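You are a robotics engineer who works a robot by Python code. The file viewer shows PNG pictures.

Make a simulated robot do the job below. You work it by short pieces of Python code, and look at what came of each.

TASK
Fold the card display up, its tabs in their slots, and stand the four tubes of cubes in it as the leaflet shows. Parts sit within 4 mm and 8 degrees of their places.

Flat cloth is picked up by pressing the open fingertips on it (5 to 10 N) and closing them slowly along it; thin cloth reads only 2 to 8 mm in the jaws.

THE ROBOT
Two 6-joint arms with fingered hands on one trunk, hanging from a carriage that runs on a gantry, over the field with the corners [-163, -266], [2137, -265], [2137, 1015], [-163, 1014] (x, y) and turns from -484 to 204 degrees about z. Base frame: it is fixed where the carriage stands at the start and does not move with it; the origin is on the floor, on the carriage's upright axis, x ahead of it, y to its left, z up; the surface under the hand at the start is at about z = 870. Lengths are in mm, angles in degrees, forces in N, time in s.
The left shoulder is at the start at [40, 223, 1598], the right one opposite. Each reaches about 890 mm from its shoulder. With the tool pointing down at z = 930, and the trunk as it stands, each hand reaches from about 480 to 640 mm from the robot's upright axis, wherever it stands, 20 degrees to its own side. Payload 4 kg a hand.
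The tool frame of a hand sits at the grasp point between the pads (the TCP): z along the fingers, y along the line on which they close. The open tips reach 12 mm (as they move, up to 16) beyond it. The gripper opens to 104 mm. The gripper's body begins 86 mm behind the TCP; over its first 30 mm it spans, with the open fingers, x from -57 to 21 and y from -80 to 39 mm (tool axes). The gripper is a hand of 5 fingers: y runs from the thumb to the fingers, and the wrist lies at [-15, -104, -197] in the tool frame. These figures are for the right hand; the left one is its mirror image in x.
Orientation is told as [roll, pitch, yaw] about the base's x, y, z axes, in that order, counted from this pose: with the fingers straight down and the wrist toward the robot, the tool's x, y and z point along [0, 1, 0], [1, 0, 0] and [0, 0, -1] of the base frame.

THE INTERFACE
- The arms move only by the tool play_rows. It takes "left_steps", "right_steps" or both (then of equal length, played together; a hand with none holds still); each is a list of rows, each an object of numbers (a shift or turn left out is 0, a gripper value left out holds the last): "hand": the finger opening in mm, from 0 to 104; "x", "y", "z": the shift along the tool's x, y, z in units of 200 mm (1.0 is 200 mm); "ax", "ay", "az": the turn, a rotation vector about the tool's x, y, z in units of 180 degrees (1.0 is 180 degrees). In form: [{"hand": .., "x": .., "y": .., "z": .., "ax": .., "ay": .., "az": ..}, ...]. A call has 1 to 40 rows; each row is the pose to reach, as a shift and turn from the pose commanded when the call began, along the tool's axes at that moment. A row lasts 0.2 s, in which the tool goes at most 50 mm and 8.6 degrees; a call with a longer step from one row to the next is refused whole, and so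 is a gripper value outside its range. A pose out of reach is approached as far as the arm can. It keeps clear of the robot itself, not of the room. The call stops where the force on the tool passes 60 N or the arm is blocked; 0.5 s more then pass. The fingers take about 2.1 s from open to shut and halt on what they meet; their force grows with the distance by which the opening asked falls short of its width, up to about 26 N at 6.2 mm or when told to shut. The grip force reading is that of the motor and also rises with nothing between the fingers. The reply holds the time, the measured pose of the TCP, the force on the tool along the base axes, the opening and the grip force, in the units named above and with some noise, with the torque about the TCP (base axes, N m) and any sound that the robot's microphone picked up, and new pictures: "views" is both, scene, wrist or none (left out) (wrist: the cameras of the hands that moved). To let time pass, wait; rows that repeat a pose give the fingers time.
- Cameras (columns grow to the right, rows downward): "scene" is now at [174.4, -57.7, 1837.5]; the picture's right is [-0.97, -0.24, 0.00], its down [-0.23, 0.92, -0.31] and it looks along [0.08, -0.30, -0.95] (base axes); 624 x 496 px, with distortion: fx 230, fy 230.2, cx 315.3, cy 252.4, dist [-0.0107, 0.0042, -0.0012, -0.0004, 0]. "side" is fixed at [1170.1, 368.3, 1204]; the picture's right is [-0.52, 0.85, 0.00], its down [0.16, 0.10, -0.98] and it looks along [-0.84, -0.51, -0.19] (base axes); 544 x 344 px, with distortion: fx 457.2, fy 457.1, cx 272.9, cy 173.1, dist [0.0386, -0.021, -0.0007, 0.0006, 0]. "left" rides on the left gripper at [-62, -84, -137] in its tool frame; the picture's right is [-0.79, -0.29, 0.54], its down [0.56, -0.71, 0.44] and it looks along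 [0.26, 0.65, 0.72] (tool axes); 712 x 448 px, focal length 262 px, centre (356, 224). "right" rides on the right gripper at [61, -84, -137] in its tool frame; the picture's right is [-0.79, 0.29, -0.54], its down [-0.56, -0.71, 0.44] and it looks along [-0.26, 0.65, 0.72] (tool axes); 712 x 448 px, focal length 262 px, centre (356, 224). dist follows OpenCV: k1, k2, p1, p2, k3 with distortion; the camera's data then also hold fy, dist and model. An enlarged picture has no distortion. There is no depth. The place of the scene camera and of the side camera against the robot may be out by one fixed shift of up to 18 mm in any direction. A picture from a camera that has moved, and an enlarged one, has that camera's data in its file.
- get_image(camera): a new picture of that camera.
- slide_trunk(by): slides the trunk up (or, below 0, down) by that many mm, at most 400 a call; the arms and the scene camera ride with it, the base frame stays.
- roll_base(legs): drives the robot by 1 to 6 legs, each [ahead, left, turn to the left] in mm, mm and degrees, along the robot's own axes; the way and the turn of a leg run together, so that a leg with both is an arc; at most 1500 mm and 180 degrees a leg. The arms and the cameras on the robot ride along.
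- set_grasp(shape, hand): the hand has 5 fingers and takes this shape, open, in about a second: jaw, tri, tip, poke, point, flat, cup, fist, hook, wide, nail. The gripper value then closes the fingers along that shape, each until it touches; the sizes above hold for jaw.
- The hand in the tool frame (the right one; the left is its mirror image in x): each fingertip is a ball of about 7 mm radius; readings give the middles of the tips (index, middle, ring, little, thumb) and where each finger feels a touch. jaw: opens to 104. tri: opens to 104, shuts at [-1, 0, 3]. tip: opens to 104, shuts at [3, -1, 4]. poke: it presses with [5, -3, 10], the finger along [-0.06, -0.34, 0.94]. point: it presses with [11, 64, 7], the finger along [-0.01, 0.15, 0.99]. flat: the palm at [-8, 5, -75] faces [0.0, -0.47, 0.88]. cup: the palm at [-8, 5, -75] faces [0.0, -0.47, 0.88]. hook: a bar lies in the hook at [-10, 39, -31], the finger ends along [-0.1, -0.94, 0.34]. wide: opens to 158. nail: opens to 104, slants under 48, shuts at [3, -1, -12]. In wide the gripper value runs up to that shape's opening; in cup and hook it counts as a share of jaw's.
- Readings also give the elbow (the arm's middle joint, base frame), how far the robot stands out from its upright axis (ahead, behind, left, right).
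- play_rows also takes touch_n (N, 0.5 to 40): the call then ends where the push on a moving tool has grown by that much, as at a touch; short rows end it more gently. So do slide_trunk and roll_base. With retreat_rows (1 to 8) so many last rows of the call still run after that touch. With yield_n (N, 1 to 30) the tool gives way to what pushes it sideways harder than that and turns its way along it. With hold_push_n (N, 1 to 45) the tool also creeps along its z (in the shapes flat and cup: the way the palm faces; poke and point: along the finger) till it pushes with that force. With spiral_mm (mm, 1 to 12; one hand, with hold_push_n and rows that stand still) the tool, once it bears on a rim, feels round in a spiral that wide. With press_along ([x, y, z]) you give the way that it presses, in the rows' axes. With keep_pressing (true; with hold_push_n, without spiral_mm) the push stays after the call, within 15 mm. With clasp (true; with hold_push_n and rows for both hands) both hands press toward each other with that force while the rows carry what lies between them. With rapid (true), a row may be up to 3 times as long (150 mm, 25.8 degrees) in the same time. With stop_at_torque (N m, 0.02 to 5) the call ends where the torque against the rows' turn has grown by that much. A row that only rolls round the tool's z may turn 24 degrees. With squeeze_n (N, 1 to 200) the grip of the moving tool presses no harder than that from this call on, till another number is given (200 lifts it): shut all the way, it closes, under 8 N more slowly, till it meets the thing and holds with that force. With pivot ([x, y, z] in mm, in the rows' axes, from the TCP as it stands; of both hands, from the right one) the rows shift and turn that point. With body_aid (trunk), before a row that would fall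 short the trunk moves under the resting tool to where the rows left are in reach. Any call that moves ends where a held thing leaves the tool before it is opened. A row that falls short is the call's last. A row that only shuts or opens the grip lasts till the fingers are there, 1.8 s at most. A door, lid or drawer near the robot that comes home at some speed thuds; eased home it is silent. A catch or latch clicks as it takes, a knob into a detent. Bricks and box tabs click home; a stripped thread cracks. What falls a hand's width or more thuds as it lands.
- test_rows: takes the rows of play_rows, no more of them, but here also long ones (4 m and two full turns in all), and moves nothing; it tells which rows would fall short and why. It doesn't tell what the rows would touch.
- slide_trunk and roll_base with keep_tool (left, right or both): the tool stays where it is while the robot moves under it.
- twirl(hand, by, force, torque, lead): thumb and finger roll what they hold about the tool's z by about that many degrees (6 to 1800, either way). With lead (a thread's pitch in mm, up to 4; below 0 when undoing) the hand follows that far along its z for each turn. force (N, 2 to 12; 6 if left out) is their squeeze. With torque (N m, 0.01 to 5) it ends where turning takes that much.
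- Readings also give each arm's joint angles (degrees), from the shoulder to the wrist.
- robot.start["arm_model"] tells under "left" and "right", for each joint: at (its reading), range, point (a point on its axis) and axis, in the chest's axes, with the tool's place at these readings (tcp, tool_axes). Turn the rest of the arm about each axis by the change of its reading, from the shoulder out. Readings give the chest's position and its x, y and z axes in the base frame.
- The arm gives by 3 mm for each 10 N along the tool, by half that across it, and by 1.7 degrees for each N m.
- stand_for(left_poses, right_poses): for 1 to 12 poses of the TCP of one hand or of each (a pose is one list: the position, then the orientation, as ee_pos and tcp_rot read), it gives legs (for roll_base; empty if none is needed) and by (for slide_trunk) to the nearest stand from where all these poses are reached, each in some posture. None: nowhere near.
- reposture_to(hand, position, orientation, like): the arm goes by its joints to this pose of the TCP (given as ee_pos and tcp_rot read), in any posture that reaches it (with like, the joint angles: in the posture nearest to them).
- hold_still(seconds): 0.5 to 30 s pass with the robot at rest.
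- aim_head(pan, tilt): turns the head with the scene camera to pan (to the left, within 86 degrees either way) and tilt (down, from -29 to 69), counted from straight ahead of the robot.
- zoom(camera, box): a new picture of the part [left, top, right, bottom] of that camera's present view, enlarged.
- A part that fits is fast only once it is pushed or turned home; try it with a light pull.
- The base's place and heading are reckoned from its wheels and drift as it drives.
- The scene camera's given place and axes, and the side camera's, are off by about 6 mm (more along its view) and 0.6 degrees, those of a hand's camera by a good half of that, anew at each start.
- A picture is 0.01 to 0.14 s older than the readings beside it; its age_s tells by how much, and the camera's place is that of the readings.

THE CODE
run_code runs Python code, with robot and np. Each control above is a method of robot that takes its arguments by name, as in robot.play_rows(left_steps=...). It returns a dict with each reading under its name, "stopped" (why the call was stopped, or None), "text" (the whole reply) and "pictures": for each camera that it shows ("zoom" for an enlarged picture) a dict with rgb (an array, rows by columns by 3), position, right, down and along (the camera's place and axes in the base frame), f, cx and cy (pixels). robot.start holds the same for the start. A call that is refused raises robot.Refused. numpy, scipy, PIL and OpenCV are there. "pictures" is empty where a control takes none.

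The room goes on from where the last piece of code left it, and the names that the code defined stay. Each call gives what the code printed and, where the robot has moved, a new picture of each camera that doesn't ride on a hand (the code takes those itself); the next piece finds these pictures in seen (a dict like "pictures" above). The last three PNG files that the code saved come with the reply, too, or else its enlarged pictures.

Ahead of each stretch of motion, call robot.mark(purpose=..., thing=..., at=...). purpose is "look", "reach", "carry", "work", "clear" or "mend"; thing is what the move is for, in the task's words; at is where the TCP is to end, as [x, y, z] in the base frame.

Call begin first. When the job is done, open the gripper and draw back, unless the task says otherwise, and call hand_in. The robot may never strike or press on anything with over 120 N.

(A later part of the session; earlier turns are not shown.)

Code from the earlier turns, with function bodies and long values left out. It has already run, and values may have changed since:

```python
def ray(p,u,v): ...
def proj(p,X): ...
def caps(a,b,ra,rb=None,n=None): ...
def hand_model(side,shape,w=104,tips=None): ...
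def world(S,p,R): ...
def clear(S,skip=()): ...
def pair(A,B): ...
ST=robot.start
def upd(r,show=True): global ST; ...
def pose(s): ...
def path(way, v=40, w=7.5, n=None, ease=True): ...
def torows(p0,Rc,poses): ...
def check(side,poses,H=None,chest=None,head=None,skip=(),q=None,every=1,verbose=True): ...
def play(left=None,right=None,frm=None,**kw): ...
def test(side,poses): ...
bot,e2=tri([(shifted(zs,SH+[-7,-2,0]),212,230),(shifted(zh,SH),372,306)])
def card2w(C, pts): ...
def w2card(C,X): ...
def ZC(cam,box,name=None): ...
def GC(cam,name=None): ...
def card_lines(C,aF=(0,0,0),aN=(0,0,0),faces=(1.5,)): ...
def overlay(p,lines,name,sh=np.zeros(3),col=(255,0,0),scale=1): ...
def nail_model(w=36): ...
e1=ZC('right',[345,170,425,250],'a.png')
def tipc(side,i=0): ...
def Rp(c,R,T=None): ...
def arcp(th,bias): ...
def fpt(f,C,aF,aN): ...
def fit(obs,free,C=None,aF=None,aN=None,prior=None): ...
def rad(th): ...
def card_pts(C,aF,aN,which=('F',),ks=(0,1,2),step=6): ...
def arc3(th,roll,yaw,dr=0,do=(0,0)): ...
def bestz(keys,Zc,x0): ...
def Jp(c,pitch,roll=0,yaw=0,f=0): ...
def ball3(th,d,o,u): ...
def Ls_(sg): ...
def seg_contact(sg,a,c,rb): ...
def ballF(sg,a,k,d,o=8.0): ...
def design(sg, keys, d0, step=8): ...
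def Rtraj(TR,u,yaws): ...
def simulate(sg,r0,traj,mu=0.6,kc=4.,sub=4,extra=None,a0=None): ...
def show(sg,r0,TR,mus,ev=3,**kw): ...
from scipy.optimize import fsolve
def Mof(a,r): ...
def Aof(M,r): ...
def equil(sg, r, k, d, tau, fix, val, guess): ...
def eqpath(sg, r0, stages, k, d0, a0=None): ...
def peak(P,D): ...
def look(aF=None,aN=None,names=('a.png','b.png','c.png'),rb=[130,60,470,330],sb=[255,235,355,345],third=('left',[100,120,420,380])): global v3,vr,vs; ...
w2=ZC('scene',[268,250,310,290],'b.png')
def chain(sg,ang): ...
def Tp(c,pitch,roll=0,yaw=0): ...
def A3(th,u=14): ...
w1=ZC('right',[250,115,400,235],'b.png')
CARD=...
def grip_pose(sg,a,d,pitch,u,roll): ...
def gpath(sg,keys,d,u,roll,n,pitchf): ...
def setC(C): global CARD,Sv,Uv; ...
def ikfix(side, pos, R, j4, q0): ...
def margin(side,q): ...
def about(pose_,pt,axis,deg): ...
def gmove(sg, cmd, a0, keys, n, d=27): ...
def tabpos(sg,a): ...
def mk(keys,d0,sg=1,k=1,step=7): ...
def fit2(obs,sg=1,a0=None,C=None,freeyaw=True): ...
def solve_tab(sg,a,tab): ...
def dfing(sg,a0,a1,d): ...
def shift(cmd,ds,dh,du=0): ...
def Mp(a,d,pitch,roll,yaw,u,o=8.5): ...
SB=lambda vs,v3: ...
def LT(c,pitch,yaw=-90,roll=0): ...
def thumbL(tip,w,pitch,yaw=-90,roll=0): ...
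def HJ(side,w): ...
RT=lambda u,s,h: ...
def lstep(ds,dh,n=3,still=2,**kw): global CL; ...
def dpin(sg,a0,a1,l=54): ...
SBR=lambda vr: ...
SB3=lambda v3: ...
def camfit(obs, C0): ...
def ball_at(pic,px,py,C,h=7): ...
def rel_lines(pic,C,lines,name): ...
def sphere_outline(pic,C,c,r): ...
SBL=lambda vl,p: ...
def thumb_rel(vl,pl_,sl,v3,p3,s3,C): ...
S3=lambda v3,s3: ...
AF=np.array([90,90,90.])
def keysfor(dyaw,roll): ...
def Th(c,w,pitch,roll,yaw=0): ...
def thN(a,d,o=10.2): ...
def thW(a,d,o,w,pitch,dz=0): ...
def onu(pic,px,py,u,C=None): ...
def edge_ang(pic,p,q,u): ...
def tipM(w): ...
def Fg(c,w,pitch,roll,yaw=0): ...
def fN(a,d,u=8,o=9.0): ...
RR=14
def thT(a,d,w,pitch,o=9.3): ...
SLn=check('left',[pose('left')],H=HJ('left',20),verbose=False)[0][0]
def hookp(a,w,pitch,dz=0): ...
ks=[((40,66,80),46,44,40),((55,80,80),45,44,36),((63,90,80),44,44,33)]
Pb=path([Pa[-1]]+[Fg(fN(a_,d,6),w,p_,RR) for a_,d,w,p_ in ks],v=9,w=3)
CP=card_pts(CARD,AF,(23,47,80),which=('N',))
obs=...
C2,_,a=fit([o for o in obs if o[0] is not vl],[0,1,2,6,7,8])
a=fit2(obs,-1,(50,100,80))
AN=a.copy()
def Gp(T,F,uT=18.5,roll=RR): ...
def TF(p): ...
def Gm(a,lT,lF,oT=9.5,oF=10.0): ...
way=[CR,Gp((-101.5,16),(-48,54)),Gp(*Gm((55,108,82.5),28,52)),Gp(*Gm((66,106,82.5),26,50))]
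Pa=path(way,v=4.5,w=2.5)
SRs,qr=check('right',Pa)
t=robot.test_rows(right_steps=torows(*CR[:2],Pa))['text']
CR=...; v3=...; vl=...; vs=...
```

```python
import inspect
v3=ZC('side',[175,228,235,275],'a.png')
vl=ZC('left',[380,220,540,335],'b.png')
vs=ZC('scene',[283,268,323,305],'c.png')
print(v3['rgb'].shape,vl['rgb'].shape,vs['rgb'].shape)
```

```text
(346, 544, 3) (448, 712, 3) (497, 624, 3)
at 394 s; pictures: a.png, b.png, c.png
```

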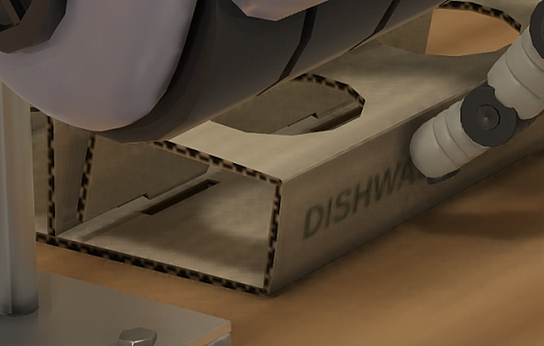

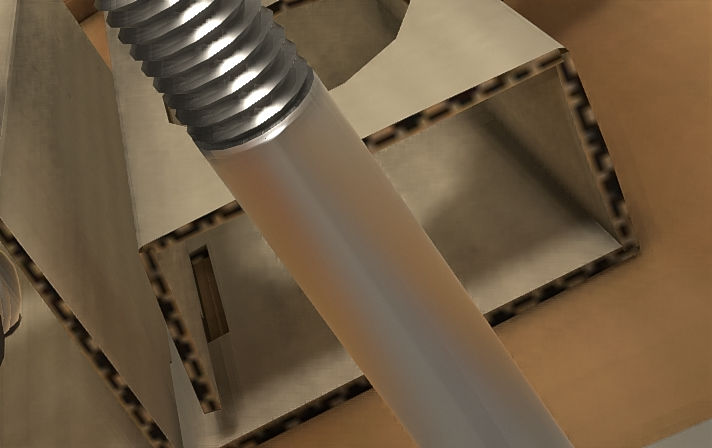

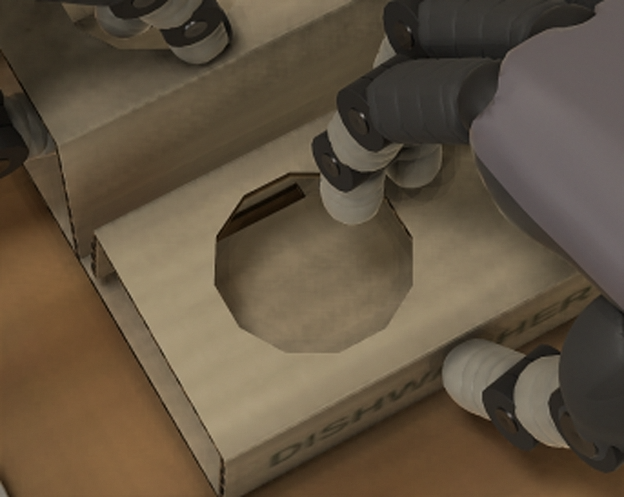

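```python
obs=[(v3,('N',0,0,78),268,290),(v3,('N',0,32,78),279,181),(v3,('N',2,30.5,78),81,221),(v3,('F',2,53.5,78),52,240),
(vl,('N',0,0,78),630,250),(vl,('N',0,32,78),564,54),(vl,('N',1,62,78),146,249),(vl,('N',2,30.5,78),211,412)]
a=fit2(obs,-1,[79,103,82])
obs2=[(v3,('N',0,0,78,0),268,290),(v3,('N',0,32,78,0),279,181),(v3,('N',2,30.5,78,0),81,221),(v3,('F',2,53.5,78,0),52,240),
(vl,('N',0,0,78,0),630,250),(vl,('N',0,32,78,0),564,54),(vl,('N',1,62,78,0),146,249),(vl,('N',2,30.5,78,0),211,412)]
a=fit2(obs2,-1,[79,103,82])
z1=ZC('side',[178,242,204,264],'a.png')
z2=ZC('left',[405,275,455,335],'b.png')
```

```text
a [80.3 93.7 78.4] dyaw 0.51 shift [ 0.5  0.7  0.  -2.6] tab [-2.   4.6] res [-0.1  0.9  0.4  0.4  0.2 -0.3 -0.5 -0.9  0.3  0.  -0.8 -0.1  0.6  0.3 -0.1 -0.2]
a [79.6 94.9 82.3] dyaw 0.51 shift [-0.7  0.1 -1.4 -1.9] tab [-4.8  3.3] res [-0.2  0.8  0.7  0.4 -0.1  0.1 -0.5 -1.2  0.8 -0.   0.  -0.4 -0.9 -0.   0.1  0.4]
at 394 s; pictures: a.png, b.png
```

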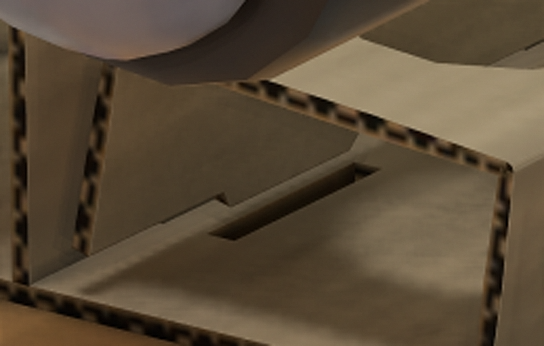

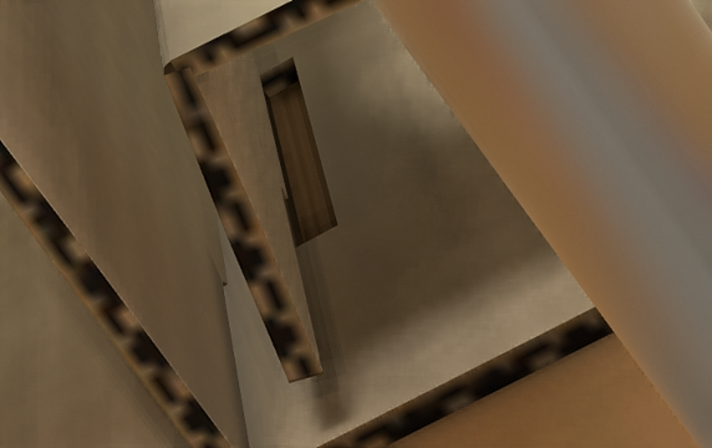

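```python
r=upd(robot.hold_still(0.5))
print([tipc('right',i).round(1) for i in range(5)])
print(r['right_gripper_width'],r['right_ft_force'],r['right_touch'])
AN=np.array([79.6,94.9,82.3])
for s_ in (-10,-11,-12):
    a=solve_tab(-1,AN,(s_,0.0));print(s_,a.round(1),[x.round(1) for x in Gm(a,21,36)])
print([x.round(1) for x in Gm(AN,21,36)])
for a4 in (75,80,85,90,92):
    x=fsolve(lambda x:tabpos(-1,[a4,x[0],x[1]])-np.array([-11,0]),[95,90]);a=np.r_[a4,x];print(a.round(1),[x.round(1) for x in Gm(a,21,36)])
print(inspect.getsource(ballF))
```

```text
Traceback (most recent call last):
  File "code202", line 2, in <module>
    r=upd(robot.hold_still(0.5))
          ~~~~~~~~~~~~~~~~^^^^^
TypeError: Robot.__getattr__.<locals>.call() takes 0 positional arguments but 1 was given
at 394 s; pictures: none, as the robot has not moved
```

```python
r=upd(robot.hold_still(seconds=0.5))
print([tipc('right',i).round(1) for i in range(5)])
print(r['right_gripper_width'],r['right_ft_force'],r['right_touch'])
AN=np.array([79.6,94.9,82.3])
for s_ in (-10,-11,-12):
    a=solve_tab(-1,AN,(s_,0.0));print(s_,a.round(1),[x.round(1) for x in Gm(a,21,36)])
print([x.round(1) for x in Gm(AN,21,36)])
for a4 in (75,80,85,90,92):
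    x=fsolve(lambda x:tabpos(-1,[a4,x[0],x[1]])-np.array([-11,0]),[95,90]);a=np.r_[a4,x];print(a.round(1),[x.round(1) for x in Gm(a,21,36)])
```

```text
t 394.2 stopped: None
  L [509.6, -262.9, 920.4] [-0.2, -36.6, -178.1] F [2.9, 0.9, 21.0] M [0.21, 0.63, -0.04] w 20.0 ff 5.3
  R [463.6, -184.9, 908.7] [14.1, -29.8, -88.6] F [-0.2, 2.1, 2.8] M [0.0, 0.02, 0.0] w 34.5 ff 0.7
  | left_mean force: [3.24, 0.83, 21.26]
  | left_touch: [[-11.1, 25.3, 12.5], -, [29.3, 6.4, -2.7], -, [0.7, -12.1, -12.2]]
  | right_mean force: [0.04, 1.31, 1.68]
  | right_touch: [-, [-14.1, 23.0, 11.5], -, -, [-1.4, -19.6, 4.3]]
[array([ 26.6, -42.1,  45.2]), array([  9.2, -37.4,  42.3]), array([ -9.1, -36.4,  43.4]), array([-30.4, -45.3,  45.4]), array([ 18.1, -84.2,  20. ])]
34.5 [-0.2, 2.1, 2.8] [None, [-14.1, 23.0, 11.5], None, None, [-1.4, -19.6, 4.3]]
-10 [ 71.6 104.7  82.3] [array([-84. ,  15.4]), array([-43.2,  41.2])]
-11 [ 69.4 106.6  82.3] [array([-84.7,  14.8]), array([-44.4,  41. ])]
-12 [ 67.1 108.5  82.3] [array([-85.3,  14.2]), array([-45.7,  40.7])]
[array([-81.5,  17.4]), array([-39.3,  43.4])]
[ 75.  101.4  87.1] [array([-83. ,  16.3]), array([-41.4,  41.6])]
[80.  96.8 91.4] [array([-81.4,  17.5]), array([-38.6,  42. ])]
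[85.  92.2 95.8] [array([-79.7,  18.6]), array([-35.7,  42.2])]
[ 90.   87.5 100.3] [array([-77.9,  19.5]), array([-32.9,  42.1])]
[ 92.   85.7 102.1] [array([-77.2,  19.8]), array([-31.7,  41.9])]
at 394 s; pictures: scene, side
```

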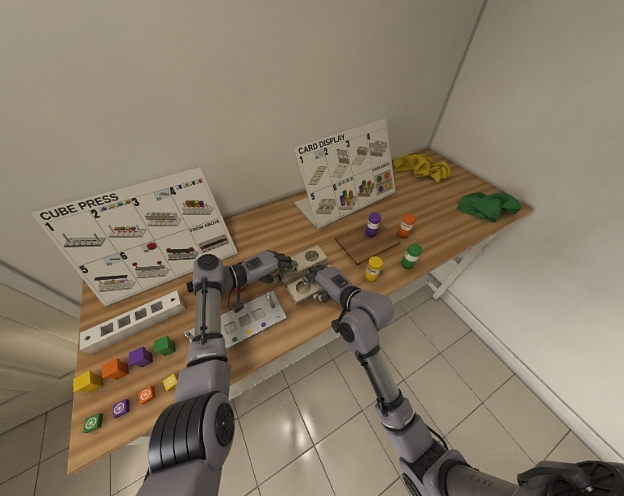

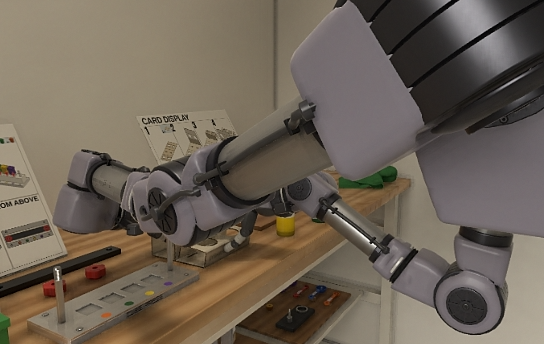

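```python
C0=(CR[0],CR[1],None)
C1=shift(C0,-4.5,-0.3)
robot.mark(purpose='work',thing='low flap of the card display',at=[float(v) for v in C1[0]])
ps=[shift(C0,-4.5*t,-0.3*t) for t in (0.3,0.7,1,1)]
r=play(right=ps,frm={'right':C0[:2]})
CR=C1
print([tipc('right',i).round(1) for i in range(5)])
v3=ZC('side',[175,228,235,275],'a.png')
vl=ZC('left',[380,220,540,335],'b.png')
z1=ZC('side',[178,242,204,264],'c.png')
```

```text
t 395.4 stopped: stopped in row 4 (right hand): the held thing left the tool; the commanded pose is now the measured one
  L [509.5, -262.9, 920.4] [-0.2, -36.6, -178.1] F [3.0, 1.4, 20.5] M [0.22, 0.63, -0.1] w 20.0 ff 5.6
  R [463.7, -181.3, 909.5] [14.1, -29.8, -88.6] F [-0.4, 0.1, 1.0] M [-0.05, 0.01, -0.02] w 45.0 ff 0.1
  | left_touch: [[-11.0, 24.9, 12.0], -, [30.1, 6.9, -2.0], -, [0.1, -11.9, -12.9]]
  | right_touch: [-, -, [-32.2, 29.3, 7.7], -, -]
  | right joints allow a turn about the tool's z of: [10.0, -120.0]
  | stopped in row 4 (right hand): the held thing left the tool; the commanded pose is now the measured one
[array([ 26.9, -39.5,  50.1]), array([  9.6, -36.6,  46.3]), array([ -8.7, -37.3,  45.4]), array([-32.1, -40.1,  51.6]), array([ 19.4, -91.1,  18.8])]
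at 395 s; pictures: scene, side, a.png, b.png, c.png
```

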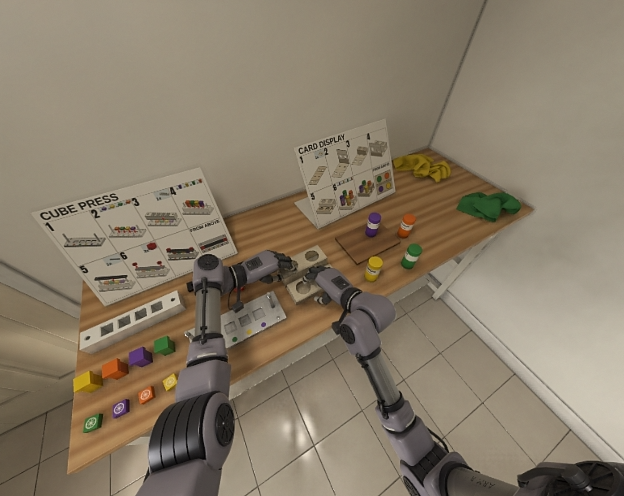

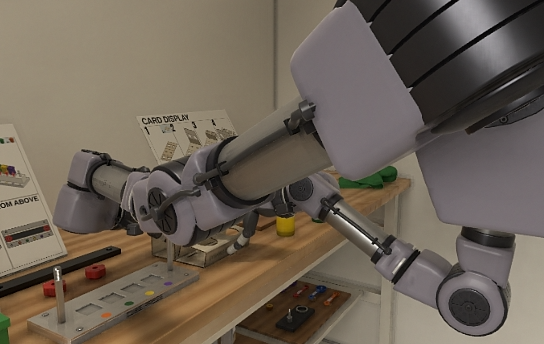

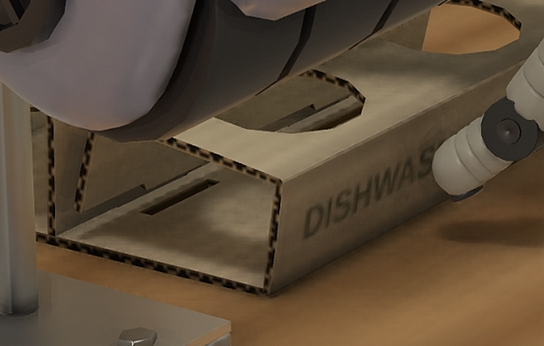

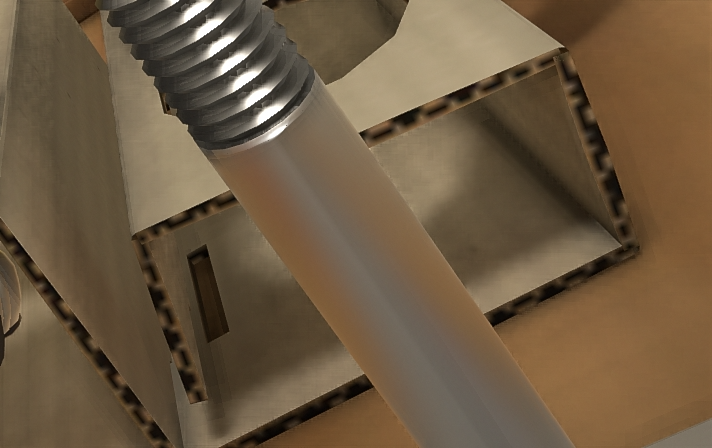

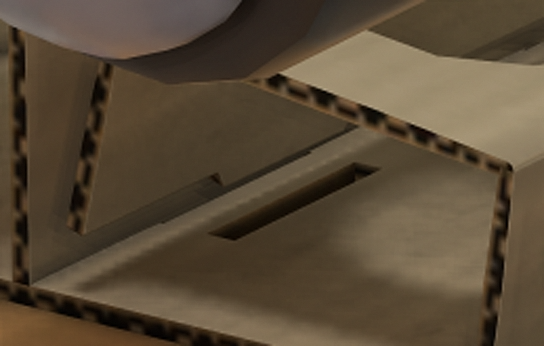

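```python
import cv2
from PIL import Image,ImageDraw
def rect(pic,u=78,sr=(-20,12),hr=(-6,14),k=20):
    ss=np.arange(sr[1],sr[0],-1/k);hh=np.arange(hr[1],hr[0],-1/k)
    S_,H_=np.meshgrid(ss,hh);X=card2w(CARD,np.c_[np.full(S_.size,u),S_.ravel(),H_.ravel()])
    px=proj(pic,X).astype(np.float32).reshape(S_.shape+(2,))
    im=cv2.remap(pic['rgb'],px[...,0],px[...,1],cv2.INTER_CUBIC).astype(float)
    im=np.clip((im/im.max())**.7*255,0,255).astype(np.uint8);I=Image.fromarray(im);d=ImageDraw.Draw(I)
    for s in range(sr[0],sr[1]+1,2):
        x=(sr[1]-s)*k;d.line([x,0,x,8],fill=(0,255,255));d.text((x+2,8),str(s),fill=(0,255,255))
    for h in range(hr[0],hr[1]+1,1):
        y=(hr[1]-h)*k;d.line([0,y,8,y],fill=(0,255,255));d.text((10,y-5),str(h),fill=(0,255,255))
    return np.array(I)
def endview(name='a.png'):
    global e1,e2
    e1=ZC('side',[174,246,200,268]);e2=ZC('left',[400,290,470,345])
    Image.fromarray(np.hstack([rect(e1),rect(e2)])).save(name)
endview()
```

```text
at 395 s; pictures: a.png
```

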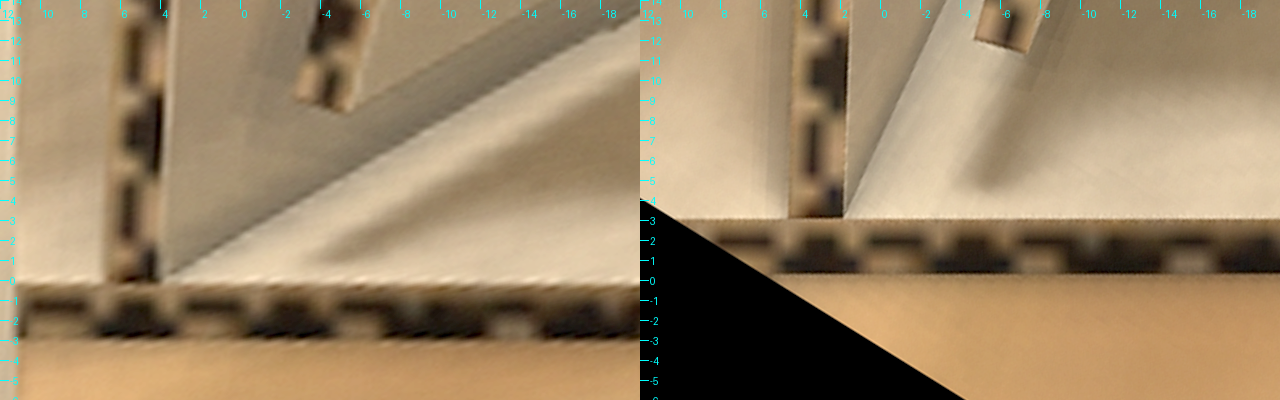

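```python
p,R=pose('right');C0=(p,R,None)
C1=shift(C0,7.0,-1.7)
robot.mark(purpose='work',thing='low flap of the card display, tab into its slot',at=[float(v) for v in C1[0]])
ps=[shift(C0,7*t,-1.7*t) for t in (0.2,0.5,0.8,1,1)]
r=play(right=ps,frm={'right':C0[:2]})
CR=C1
print([tipc('right',i).round(1) for i in range(5)],CR[0])
endview()
v3=ZC('side',[175,228,235,275],'b.png')
```

```text
t 397.6 stopped: None
  L [509.5, -263.0, 920.4] [-0.2, -36.6, -178.1] F [3.1, 2.5, 20.8] M [0.19, 0.62, -0.08] w 20.0 ff 4.9
  R [464.5, -188.0, 906.1] [14.1, -29.8, -88.6] F [0.6, 0.0, 0.7] M [0.02, 0.04, 0.01] w 45.8 ff 0.1
  | left_touch: [[-11.0, 24.8, 11.6], -, [30.5, 7.0, -2.5], -, [0.6, -12.3, -11.5]]
  | right_touch: [-, [-14.6, 29.4, 12.2], -, -, -]
  | right joints allow a turn about the tool's z of: [10.0, -120.0]
[array([ 27.5, -32.8,  46.7]), array([ 10.2, -31.1,  42.3]), array([ -9.4, -31.3,  42.9]), array([-31.4, -33.4,  48.2]), array([ 20. , -84.4,  15.4])] [ 463.9 -188.3  907.8]
at 398 s; pictures: scene, side, a.png, b.png
```

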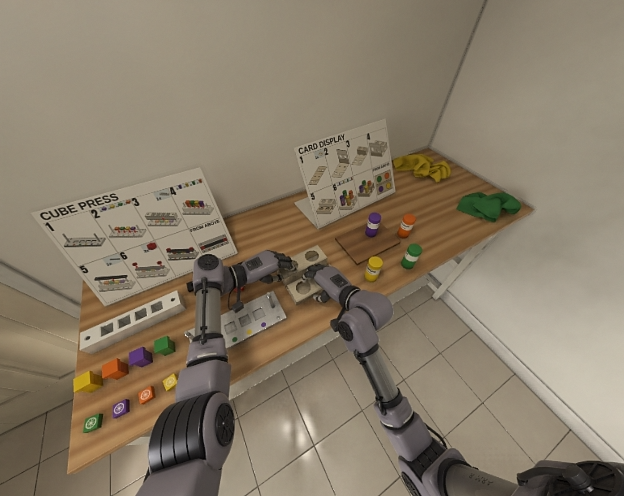

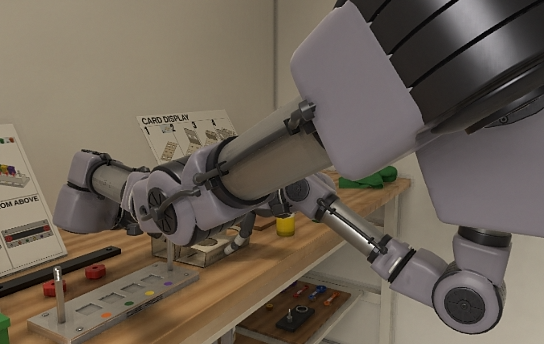

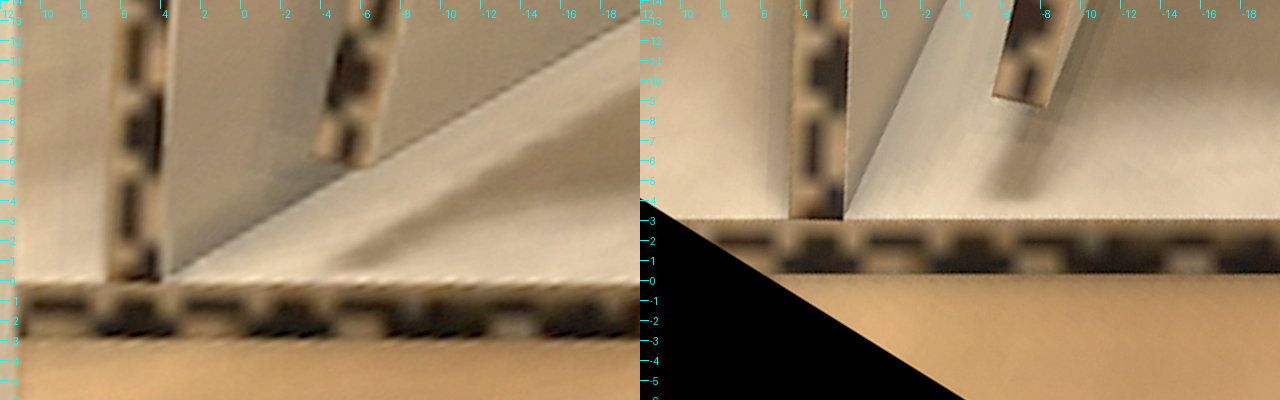

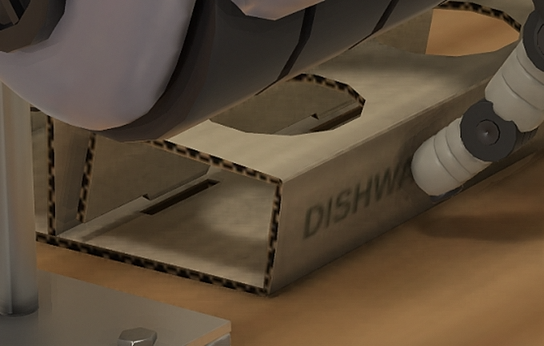

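```python
def rstep(ds,dh,n=2,**kw):
    global CR
    C0=CR;ps=[shift(C0,ds*t,dh*t) for t in np.r_[np.linspace(0,1,n+1)[1:],1]]
    r=play(right=ps,frm={'right':C0[:2]},**kw);CR=ps[-1]
    print([tipc('right',i).round(1) for i in (1,2,4)],CR[0],r.get('sound'))
    return r
r=rstep(0,-1.6)
endview()
z1=ZC('side',[178,242,204,264],'b.png')
```

```text
t 398.5 stopped: None
  L [509.5, -263.0, 920.4] [-0.2, -36.6, -178.1] F [3.2, 1.1, 20.9] M [0.19, 0.63, -0.09] w 20.0 ff 5.2
  R [463.8, -186.9, 905.1] [14.1, -29.8, -88.5] F [-0.3, 0.9, 1.4] M [-0.03, 0.02, -0.02] w 45.5 ff 0.1
  | left_touch: [[-11.3, 24.8, 11.3], -, [29.7, 6.9, -1.8], -, [0.3, -11.8, -11.9]]
  | right_touch: [-, -, [-32.6, 31.0, 8.3], -, -]
  | right joints allow a turn about the tool's z of: [10.0, -120.0]
[array([  9.6, -32.2,  41.3]), array([-10.1, -31. ,  40.6]), array([ 19.3, -85.5,  14.4])] [ 463.9 -188.3  906.2] None
at 399 s; pictures: scene, side, a.png, b.png
```

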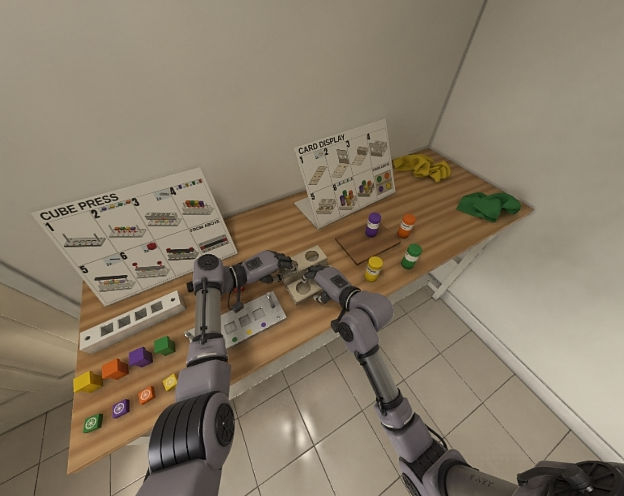

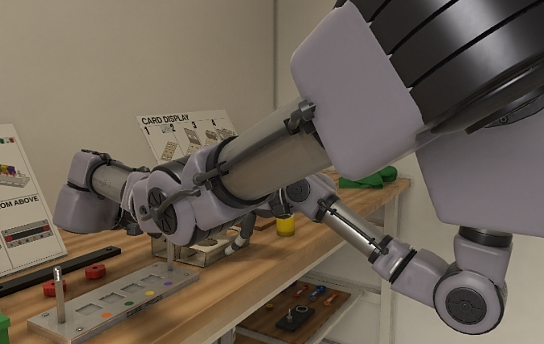

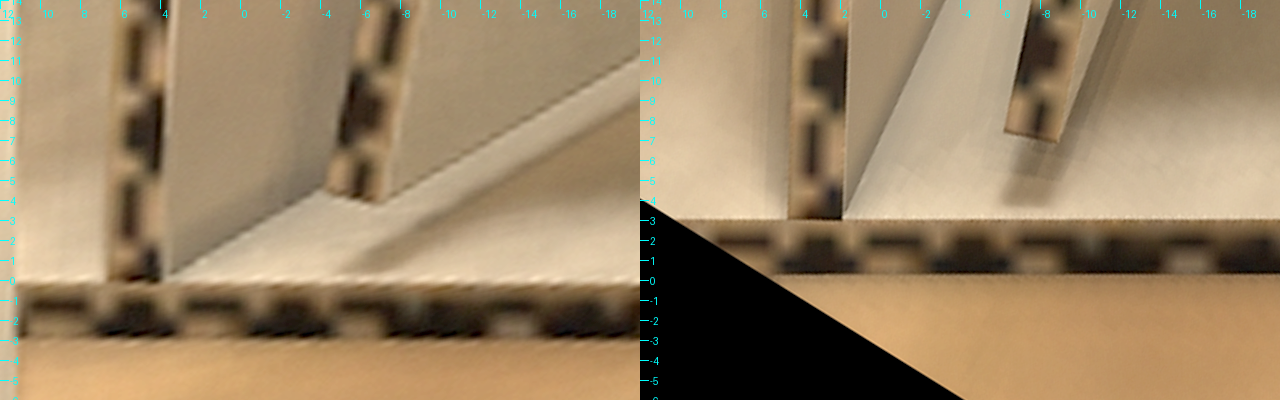

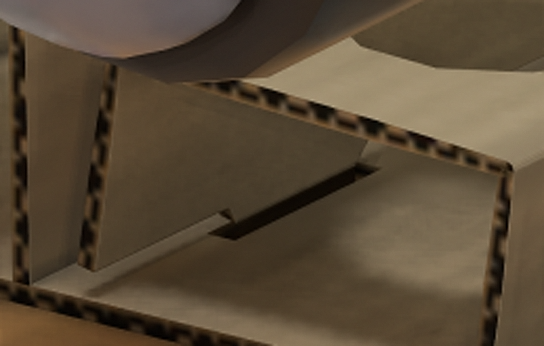

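```python
r=rstep(0,-1.0,1)
endview()
z1=ZC('side',[178,242,204,264],'b.png')
```

```text
t 399.1 stopped: None
  L [509.5, -263.0, 920.4] [-0.2, -36.6, -178.1] F [2.9, 1.6, 21.3] M [0.17, 0.57, -0.1] w 20.0 ff 4.8
  R [464.4, -186.8, 904.9] [14.0, -29.8, -88.5] F [0.3, -0.9, 1.2] M [-0.07, 0.04, 0.01] w 45.4 ff 0.0
  | left_touch: [[-10.3, 24.6, 12.2], -, [30.4, 7.0, -1.9], -, [0.5, -11.5, -12.4]]
  | right_touch: [-, -, [-32.2, 30.0, 8.1], -, -]
  | right joints allow a turn about the tool's z of: [10.0, -120.0]
[array([ 10.2, -32.3,  41.1]), array([ -9.7, -31.1,  40.5]), array([ 19.9, -85.6,  14.2])] [ 463.9 -188.3  905.2] None
at 399 s; pictures: scene, side, a.png, b.png
```

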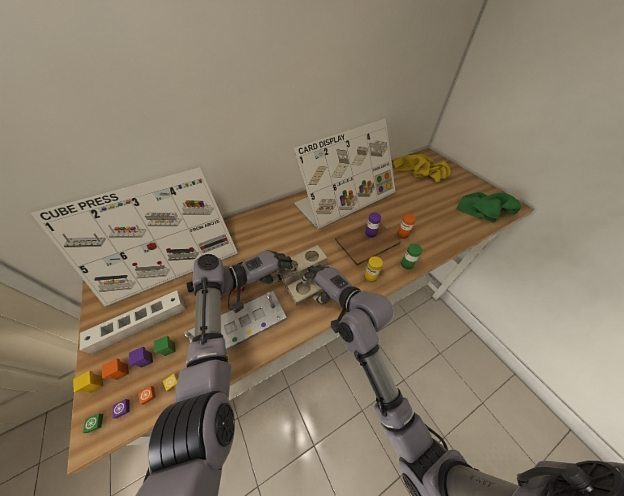

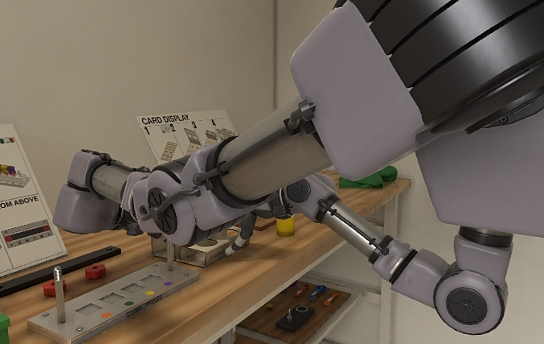

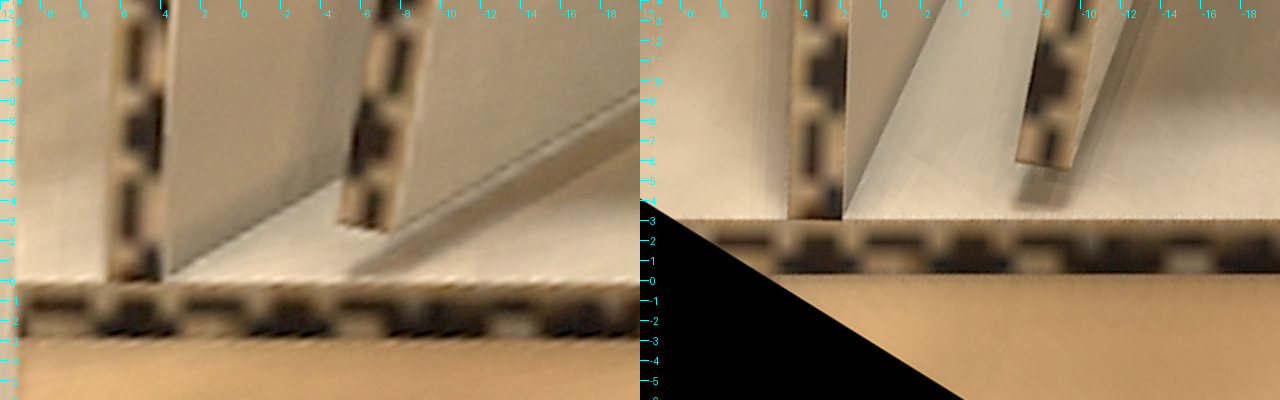

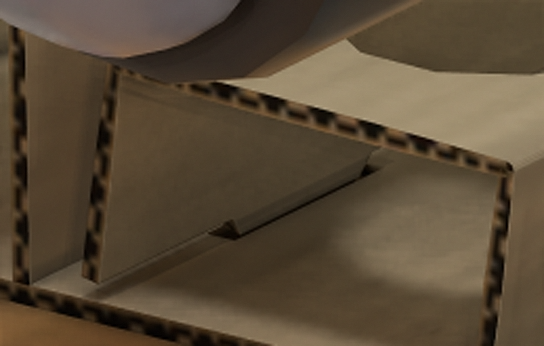

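```python
def wide(name='b.png'):
    global w1,w2
    w1=ZC('side',[170,235,215,272]);w2=ZC('left',[380,220,540,335])
    Image.fromarray(np.vstack([rect(w1,sr=(-84,12),hr=(-6,38),k=10),rect(w2,sr=(-84,12),hr=(-6,38),k=10)])).save(name)
r=rstep(2.0,-0.3,2)
endview();wide()
```

```text
t 399.9 stopped: None
  L [509.4, -263.0, 920.4] [-0.2, -36.6, -178.1] F [3.4, 1.5, 21.0] M [0.2, 0.62, -0.15] w 20.0 ff 4.4
  R [463.7, -190.4, 904.4] [14.0, -29.8, -88.6] F [-0.4, 1.0, 2.5] M [-0.08, 0.11, -0.03] w 45.3 ff 0.0
  | left_touch: [[-10.4, 24.5, 11.6], -, [29.6, 6.6, -2.6], -, [0.3, -12.2, -12.6]]
  | right_touch: [-, -, [-32.2, 28.6, 8.0], -, -]
  | right joints allow a turn about the tool's z of: [10.0, -120.0]
  | heard: click, click
[array([  9.4, -28.7,  40.6]), array([ -8.5, -29.7,  40.3]), array([ 19.1, -82. ,  13.7])] [ 463.9 -190.3  904.9] None
at 400 s; pictures: scene, side, a.png, b.png
```

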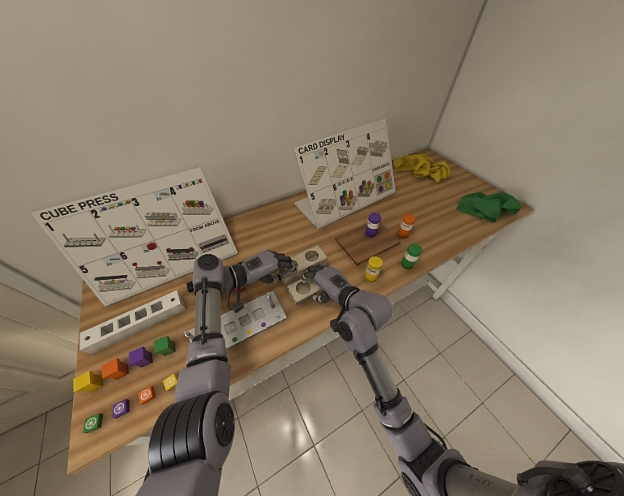

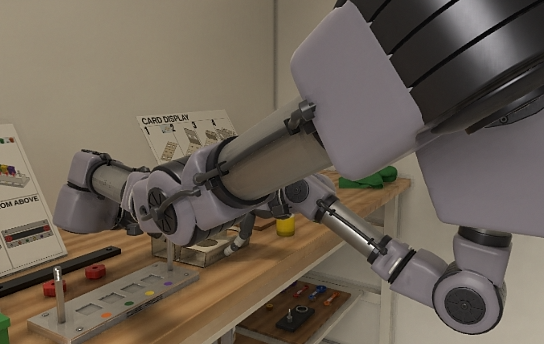

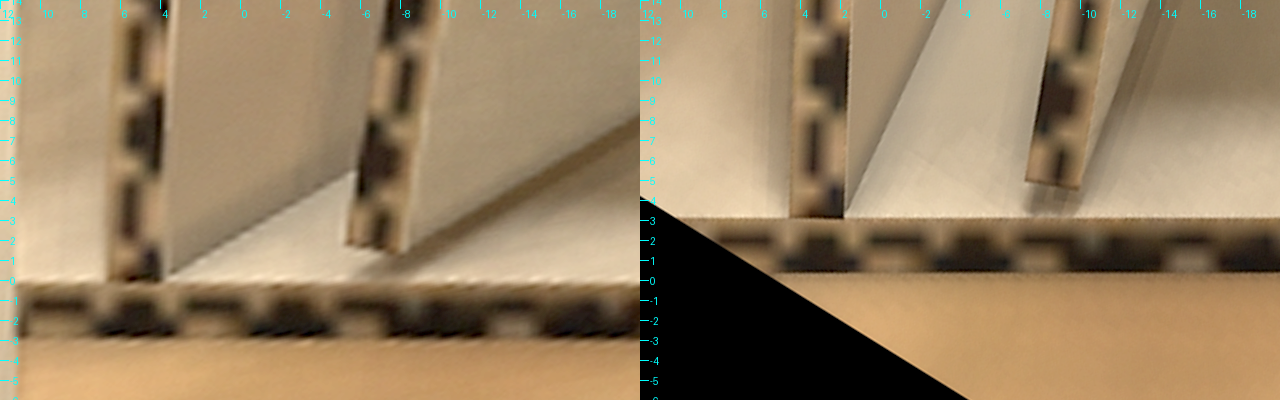

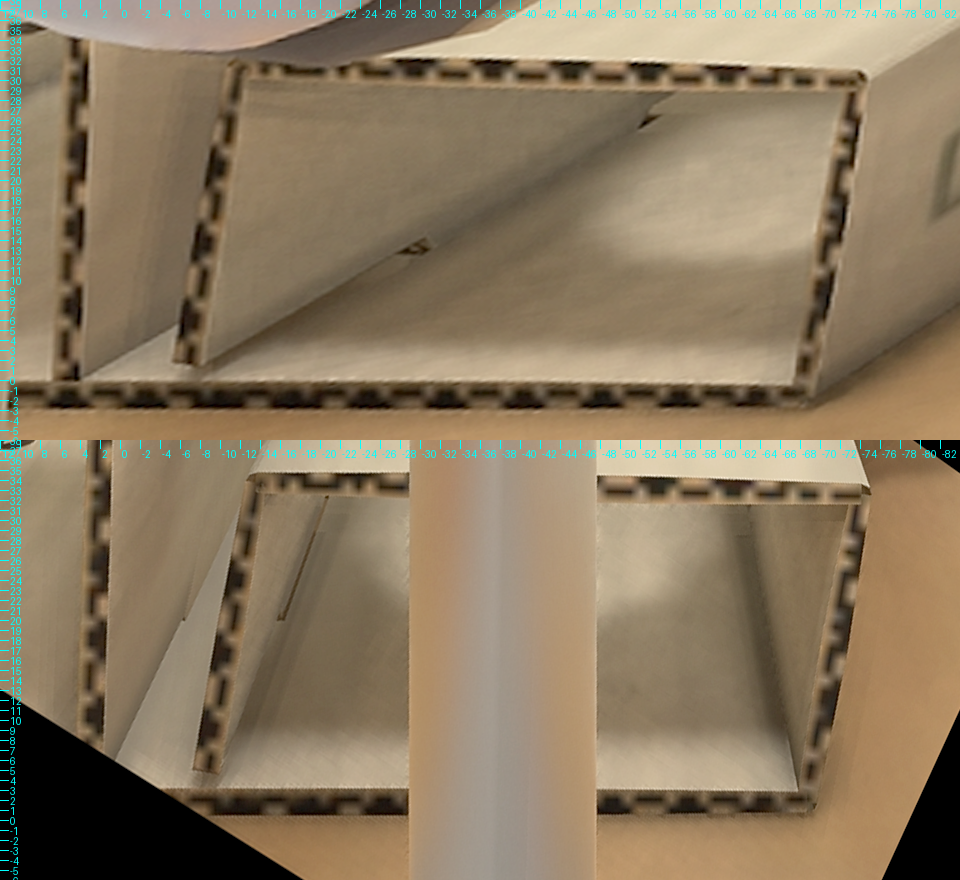

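```python
AN=np.array([81.7,96.3,82.8])
vr=GC('right');overlay(vr,card_lines(CARD,AF,AN),'a.png')
vs=ZC('scene',[265,240,345,320]);overlay(vs,card_lines(CARD,AF,AN),'b.png')
v3=ZC('side',[190,205,270,275],'c.png')
for sd in ('left','right'):
    p,R=pose(sd)
    print(sd,[None if t is None else w2card(CARD,p+R@np.array(t)).round(1) for t in ST[sd+'_touch']])
    print(sd,[tipc(sd,i).round(1) for i in range(5)])
```

```text
left [array([35.3,  6. , 52.7]), None, array([58.4, 45.9, 53.3]), None, array([79.3, 16.5, 50.2])]
left [array([40.8,  8.1, 58.2]), array([48.9, 27.6, 53.5]), array([52.7, 43.8, 52.7]), array([60.2, 60.8, 63.5]), array([71.8, 15.6, 37.8])]
right [None, None, array([-11.2, -24.9,  32.1]), None, None]
right [array([ 26.7, -30.4,  45. ]), array([  9.4, -28.7,  40.6]), array([ -8.5, -29.7,  40.3]), array([-32.3, -31. ,  46.6]), array([ 19.1, -82. ,  13.7])]
at 400 s; pictures: a.png, b.png, c.png
```

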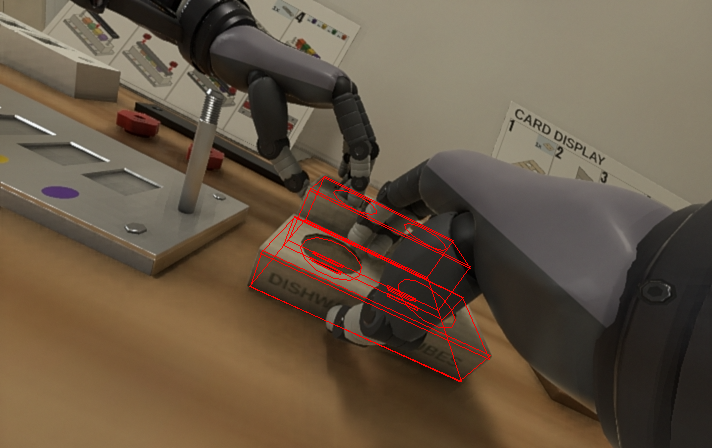

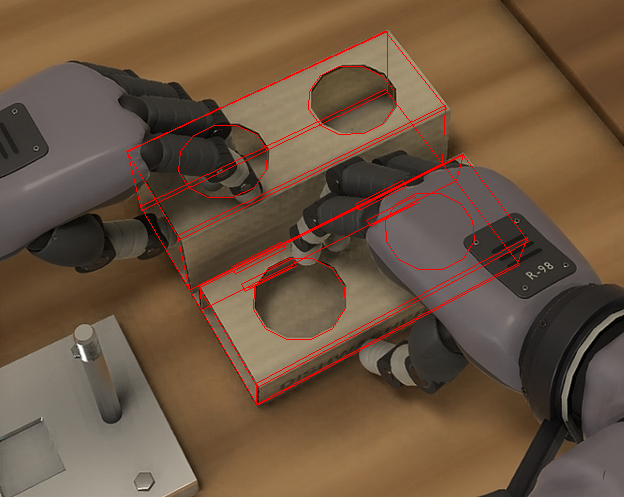

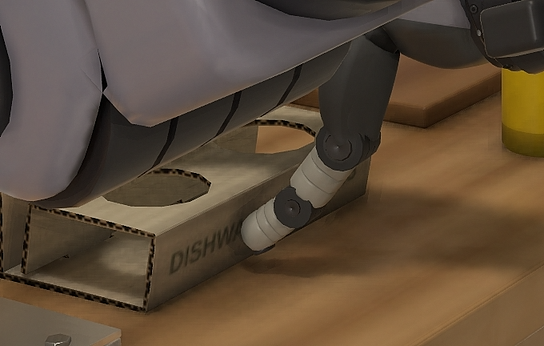

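```python
p,R=pose('right')
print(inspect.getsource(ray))
def ontool(pic,px,py,x0):
    d=ray(pic,px,py);o=pic['position']
    t=(x0-(o-p)@R[:,0])/(d@R[:,0]);return R.T@(o+t*d-p)
z4=ZC('side',[222,205,262,265],'a.png')
print(z4['rgb'].shape)
for q,x0 in (((256,235),0),((293,208),7.5),((338,146),9.5),((362,60),0)):
    print(q,ontool(v3,*q,x0).round(1))
print(proj(v3,p+R@np.array(ST['right_fingertips'][4])),ST['right_fingertips'])
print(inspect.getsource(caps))
z5=ZC('right',[200,190,520,400]);overlay(z5,card_lines(CARD,AF,AN),'b.png')
```

```text
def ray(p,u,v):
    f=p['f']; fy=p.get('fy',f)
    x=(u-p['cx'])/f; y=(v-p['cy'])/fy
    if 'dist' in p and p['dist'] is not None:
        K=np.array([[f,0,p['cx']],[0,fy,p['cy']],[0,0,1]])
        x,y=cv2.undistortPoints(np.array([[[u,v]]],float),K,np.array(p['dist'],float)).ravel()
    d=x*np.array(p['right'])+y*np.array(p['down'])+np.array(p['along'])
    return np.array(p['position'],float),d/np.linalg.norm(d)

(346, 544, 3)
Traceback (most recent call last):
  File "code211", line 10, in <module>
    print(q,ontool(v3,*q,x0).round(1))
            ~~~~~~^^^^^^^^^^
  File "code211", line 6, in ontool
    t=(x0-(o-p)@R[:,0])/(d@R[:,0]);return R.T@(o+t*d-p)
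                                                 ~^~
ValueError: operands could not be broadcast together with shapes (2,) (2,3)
at 400 s; pictures: a.png
```

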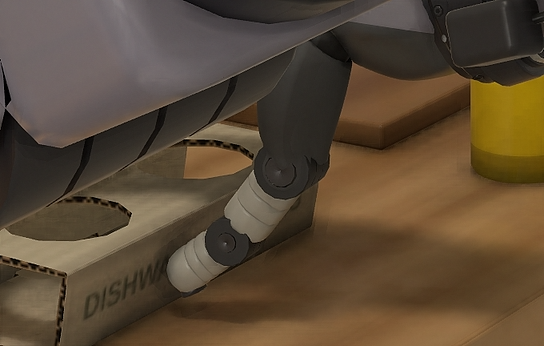

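```python
def ontool(pic,px,py,x0):
    o,d=ray(pic,px,py)
    t=(x0-(o-p)@R[:,0])/(d@R[:,0]);return R.T@(o+t*d-p)
for q,x0 in (((256,235),0),((293,208),7.5),((338,146),9.5),((362,60),0)):
    print(q,ontool(v3,*q,x0).round(1))
print(proj(v3,p+R@np.array(ST['right_fingertips'][4])),ST['right_fingertips'])
z5=ZC('right',[200,190,520,400]);overlay(z5,card_lines(CARD,AF,AN),'b.png')
z6=ZC('scene',[295,280,335,312],'a.png')
print(z6['rgb'].shape,proj(z6,p+R@np.array(ST['right_fingertips'][4])))
```

```text
(256, 235) [ -0.  -28.9   5.7]
(293, 208) [  7.5 -38.3 -16.7]
(338, 146) [  9.5 -40.4 -49.8]
(362, 60) [  0.  -25.7 -80.7]
[[261.1 232.3]] [[7.9, 30.2, 3.7], [-10.0, 29.5, 4.0], [-27.3, 28.5, -0.5], [-48.9, 30.5, -12.2], [0.2, -30.1, 3.3]]
(497, 624, 3) [[312.4 275.7]]
at 400 s; pictures: b.png, a.png
```

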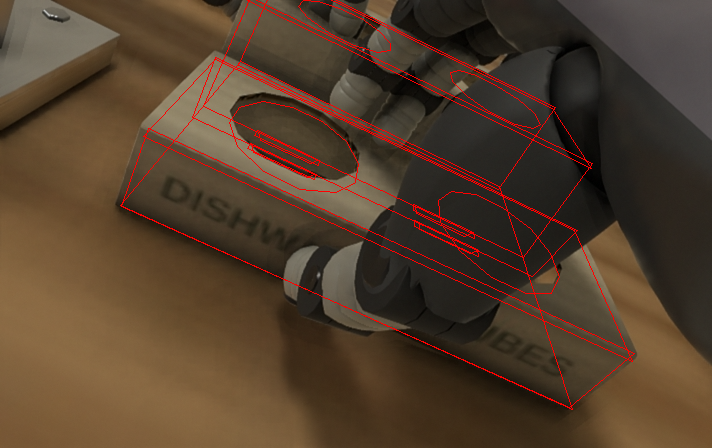

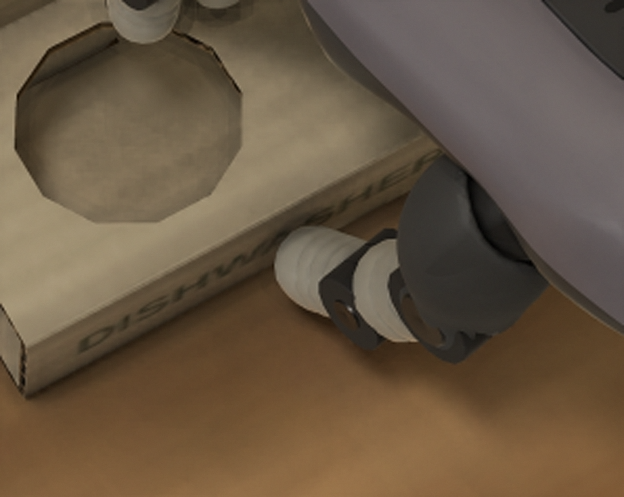

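```python
OFF=np.array([0,-1.5,0.3])   # reading minus true, card axes
def thumbS(w):
    k=(w-45.3)/58.7
    tip=np.array([0,-8-w/2+.5,3.0]);ip=np.array([0,-39.5-k*24,-19-k*2]);mc=np.array([0,-41.5-k*11,-52-k*1])
    return np.vstack([caps(tip,ip,8,8.5,14),caps(ip,mc,8.5,10,18),caps(mc,[0,-27,-83],11,14,10)])
def dtop(S,sc=-41.5,hm=30.8):
    # S spheres in card coords
    rr=np.hypot(S[:,0]+38,S[:,1]-sc);dr=np.maximum(22.5-rr,0);dr=np.maximum(dr,np.maximum(sc-32.5-S[:,1],0))
    dz=np.maximum(abs(S[:,2]-hm-(S[:,1]-sc)*.016)-1.5,0);d=np.hypot(dr,dz)-S[:,3]
    far=S[:,1]>sc
    return (d[far].min() if far.any() else 99),(d[~far].min() if (~far).any() else 99)
def hk(c,w=56,P=45,roll=14):
    return Th(np.array(c,float)+OFF,w,P,roll)
def tS(ps):
    T=thumbS(ps[2]);return np.c_[w2card(CARD,ps[0]+T[:,:3]@ps[1].T)-OFF,T[:,3]]
for P in (40,45):
  for h in (40,34,30,27,24,22,20,19):
    best=max(((min(dtop(tS(hk((u,s,h),56,P)))),u,s) for s in np.arange(-45,-19.9,.5) for u in (-34,-32,-30)))
    print(P,h,np.round(best,1),np.round(dtop(tS(hk((best[1],best[2],h),56,P))),1))
ps=hk((-32,-20.5,19.5));print([w2card(CARD,ps[0]+ps[1]@np.array(t)).round(1) for t in ([8.7,35,3.5],[-10,35,4],[-28.5,35,0],[-50,33,-15])])
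way=[CR[:2]+(45.3,),Th((12,-86,34),50,35,14),hk((-15,-68,50),56,42),hk((-32,-42,44)),hk((-32,-20.5,19.5))]
pp=path(way,v=12);Ss,q=check('right',pp);print(test('right',pp))
SL=np.vstack([world(hand_model('left','jaw',tips=np.array(ST['left_fingertips'])*[-1,1,1]),*pose('left'))])
print(min(pair(S,SL) for S in Ss))
```

```text
40 40 [ 11. -34. -39.] [11. 11.]
40 34 [  7.1 -34.  -36. ] [7.3 7.1]
40 30 [  5.2 -34.  -34. ] [5.5 5.2]
40 27 [  4.3 -34.  -32.5] [4.3 4.3]
40 24 [  3.6 -34.  -30.5] [3.6 3.6]
40 22 [  3.3 -34.  -29. ] [3.5 3.3]
40 20 [  3.4 -34.  -26.5] [3.4 3.6]
40 19 [  3.6 -32.  -26. ] [3.7 3.6]
45 40 [  9.9 -34.  -37.5] [10.1  9.9]
45 34 [  5.9 -34.  -34.5] [6.  5.9]
45 30 [  4.1 -34.  -32.5] [4.1 4.3]
45 27 [  3. -34. -31.] [3. 3.]
45 24 [  2. -34. -29.] [2.3 2. ]
45 22 [  1.8 -34.  -27. ] [2.1 1.8]
45 20 [  2.2 -32.  -24.5] [2.2 2.3]
45 19 [  2.5 -32.  -23. ] [2.5 2.5]
[array([-23.4,  27.3,  70.9]), array([-41.4,  30.8,  67.4]), array([-60.3,  31.2,  67. ]), array([-84.8,  23.2,  72.2])]
right n 12 ikerr 0.2 margin (np.float64(7.5), 'J1', 0) clear (16, 'table', 0) q end [  4.   9. 108.  27. -30.  -7.]
every row is in reach
right fingertips at the last pose, as now bent (base frame): [[425.0, -272.0, 939.0], [407.0, -276.0, 936.0], [389.0, -276.0, 935.0], [366.0, -273.0, 940.0], [416.0, -231.0, 896.0]]
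29.861171765264388
at 400 s; pictures: scene, side
```

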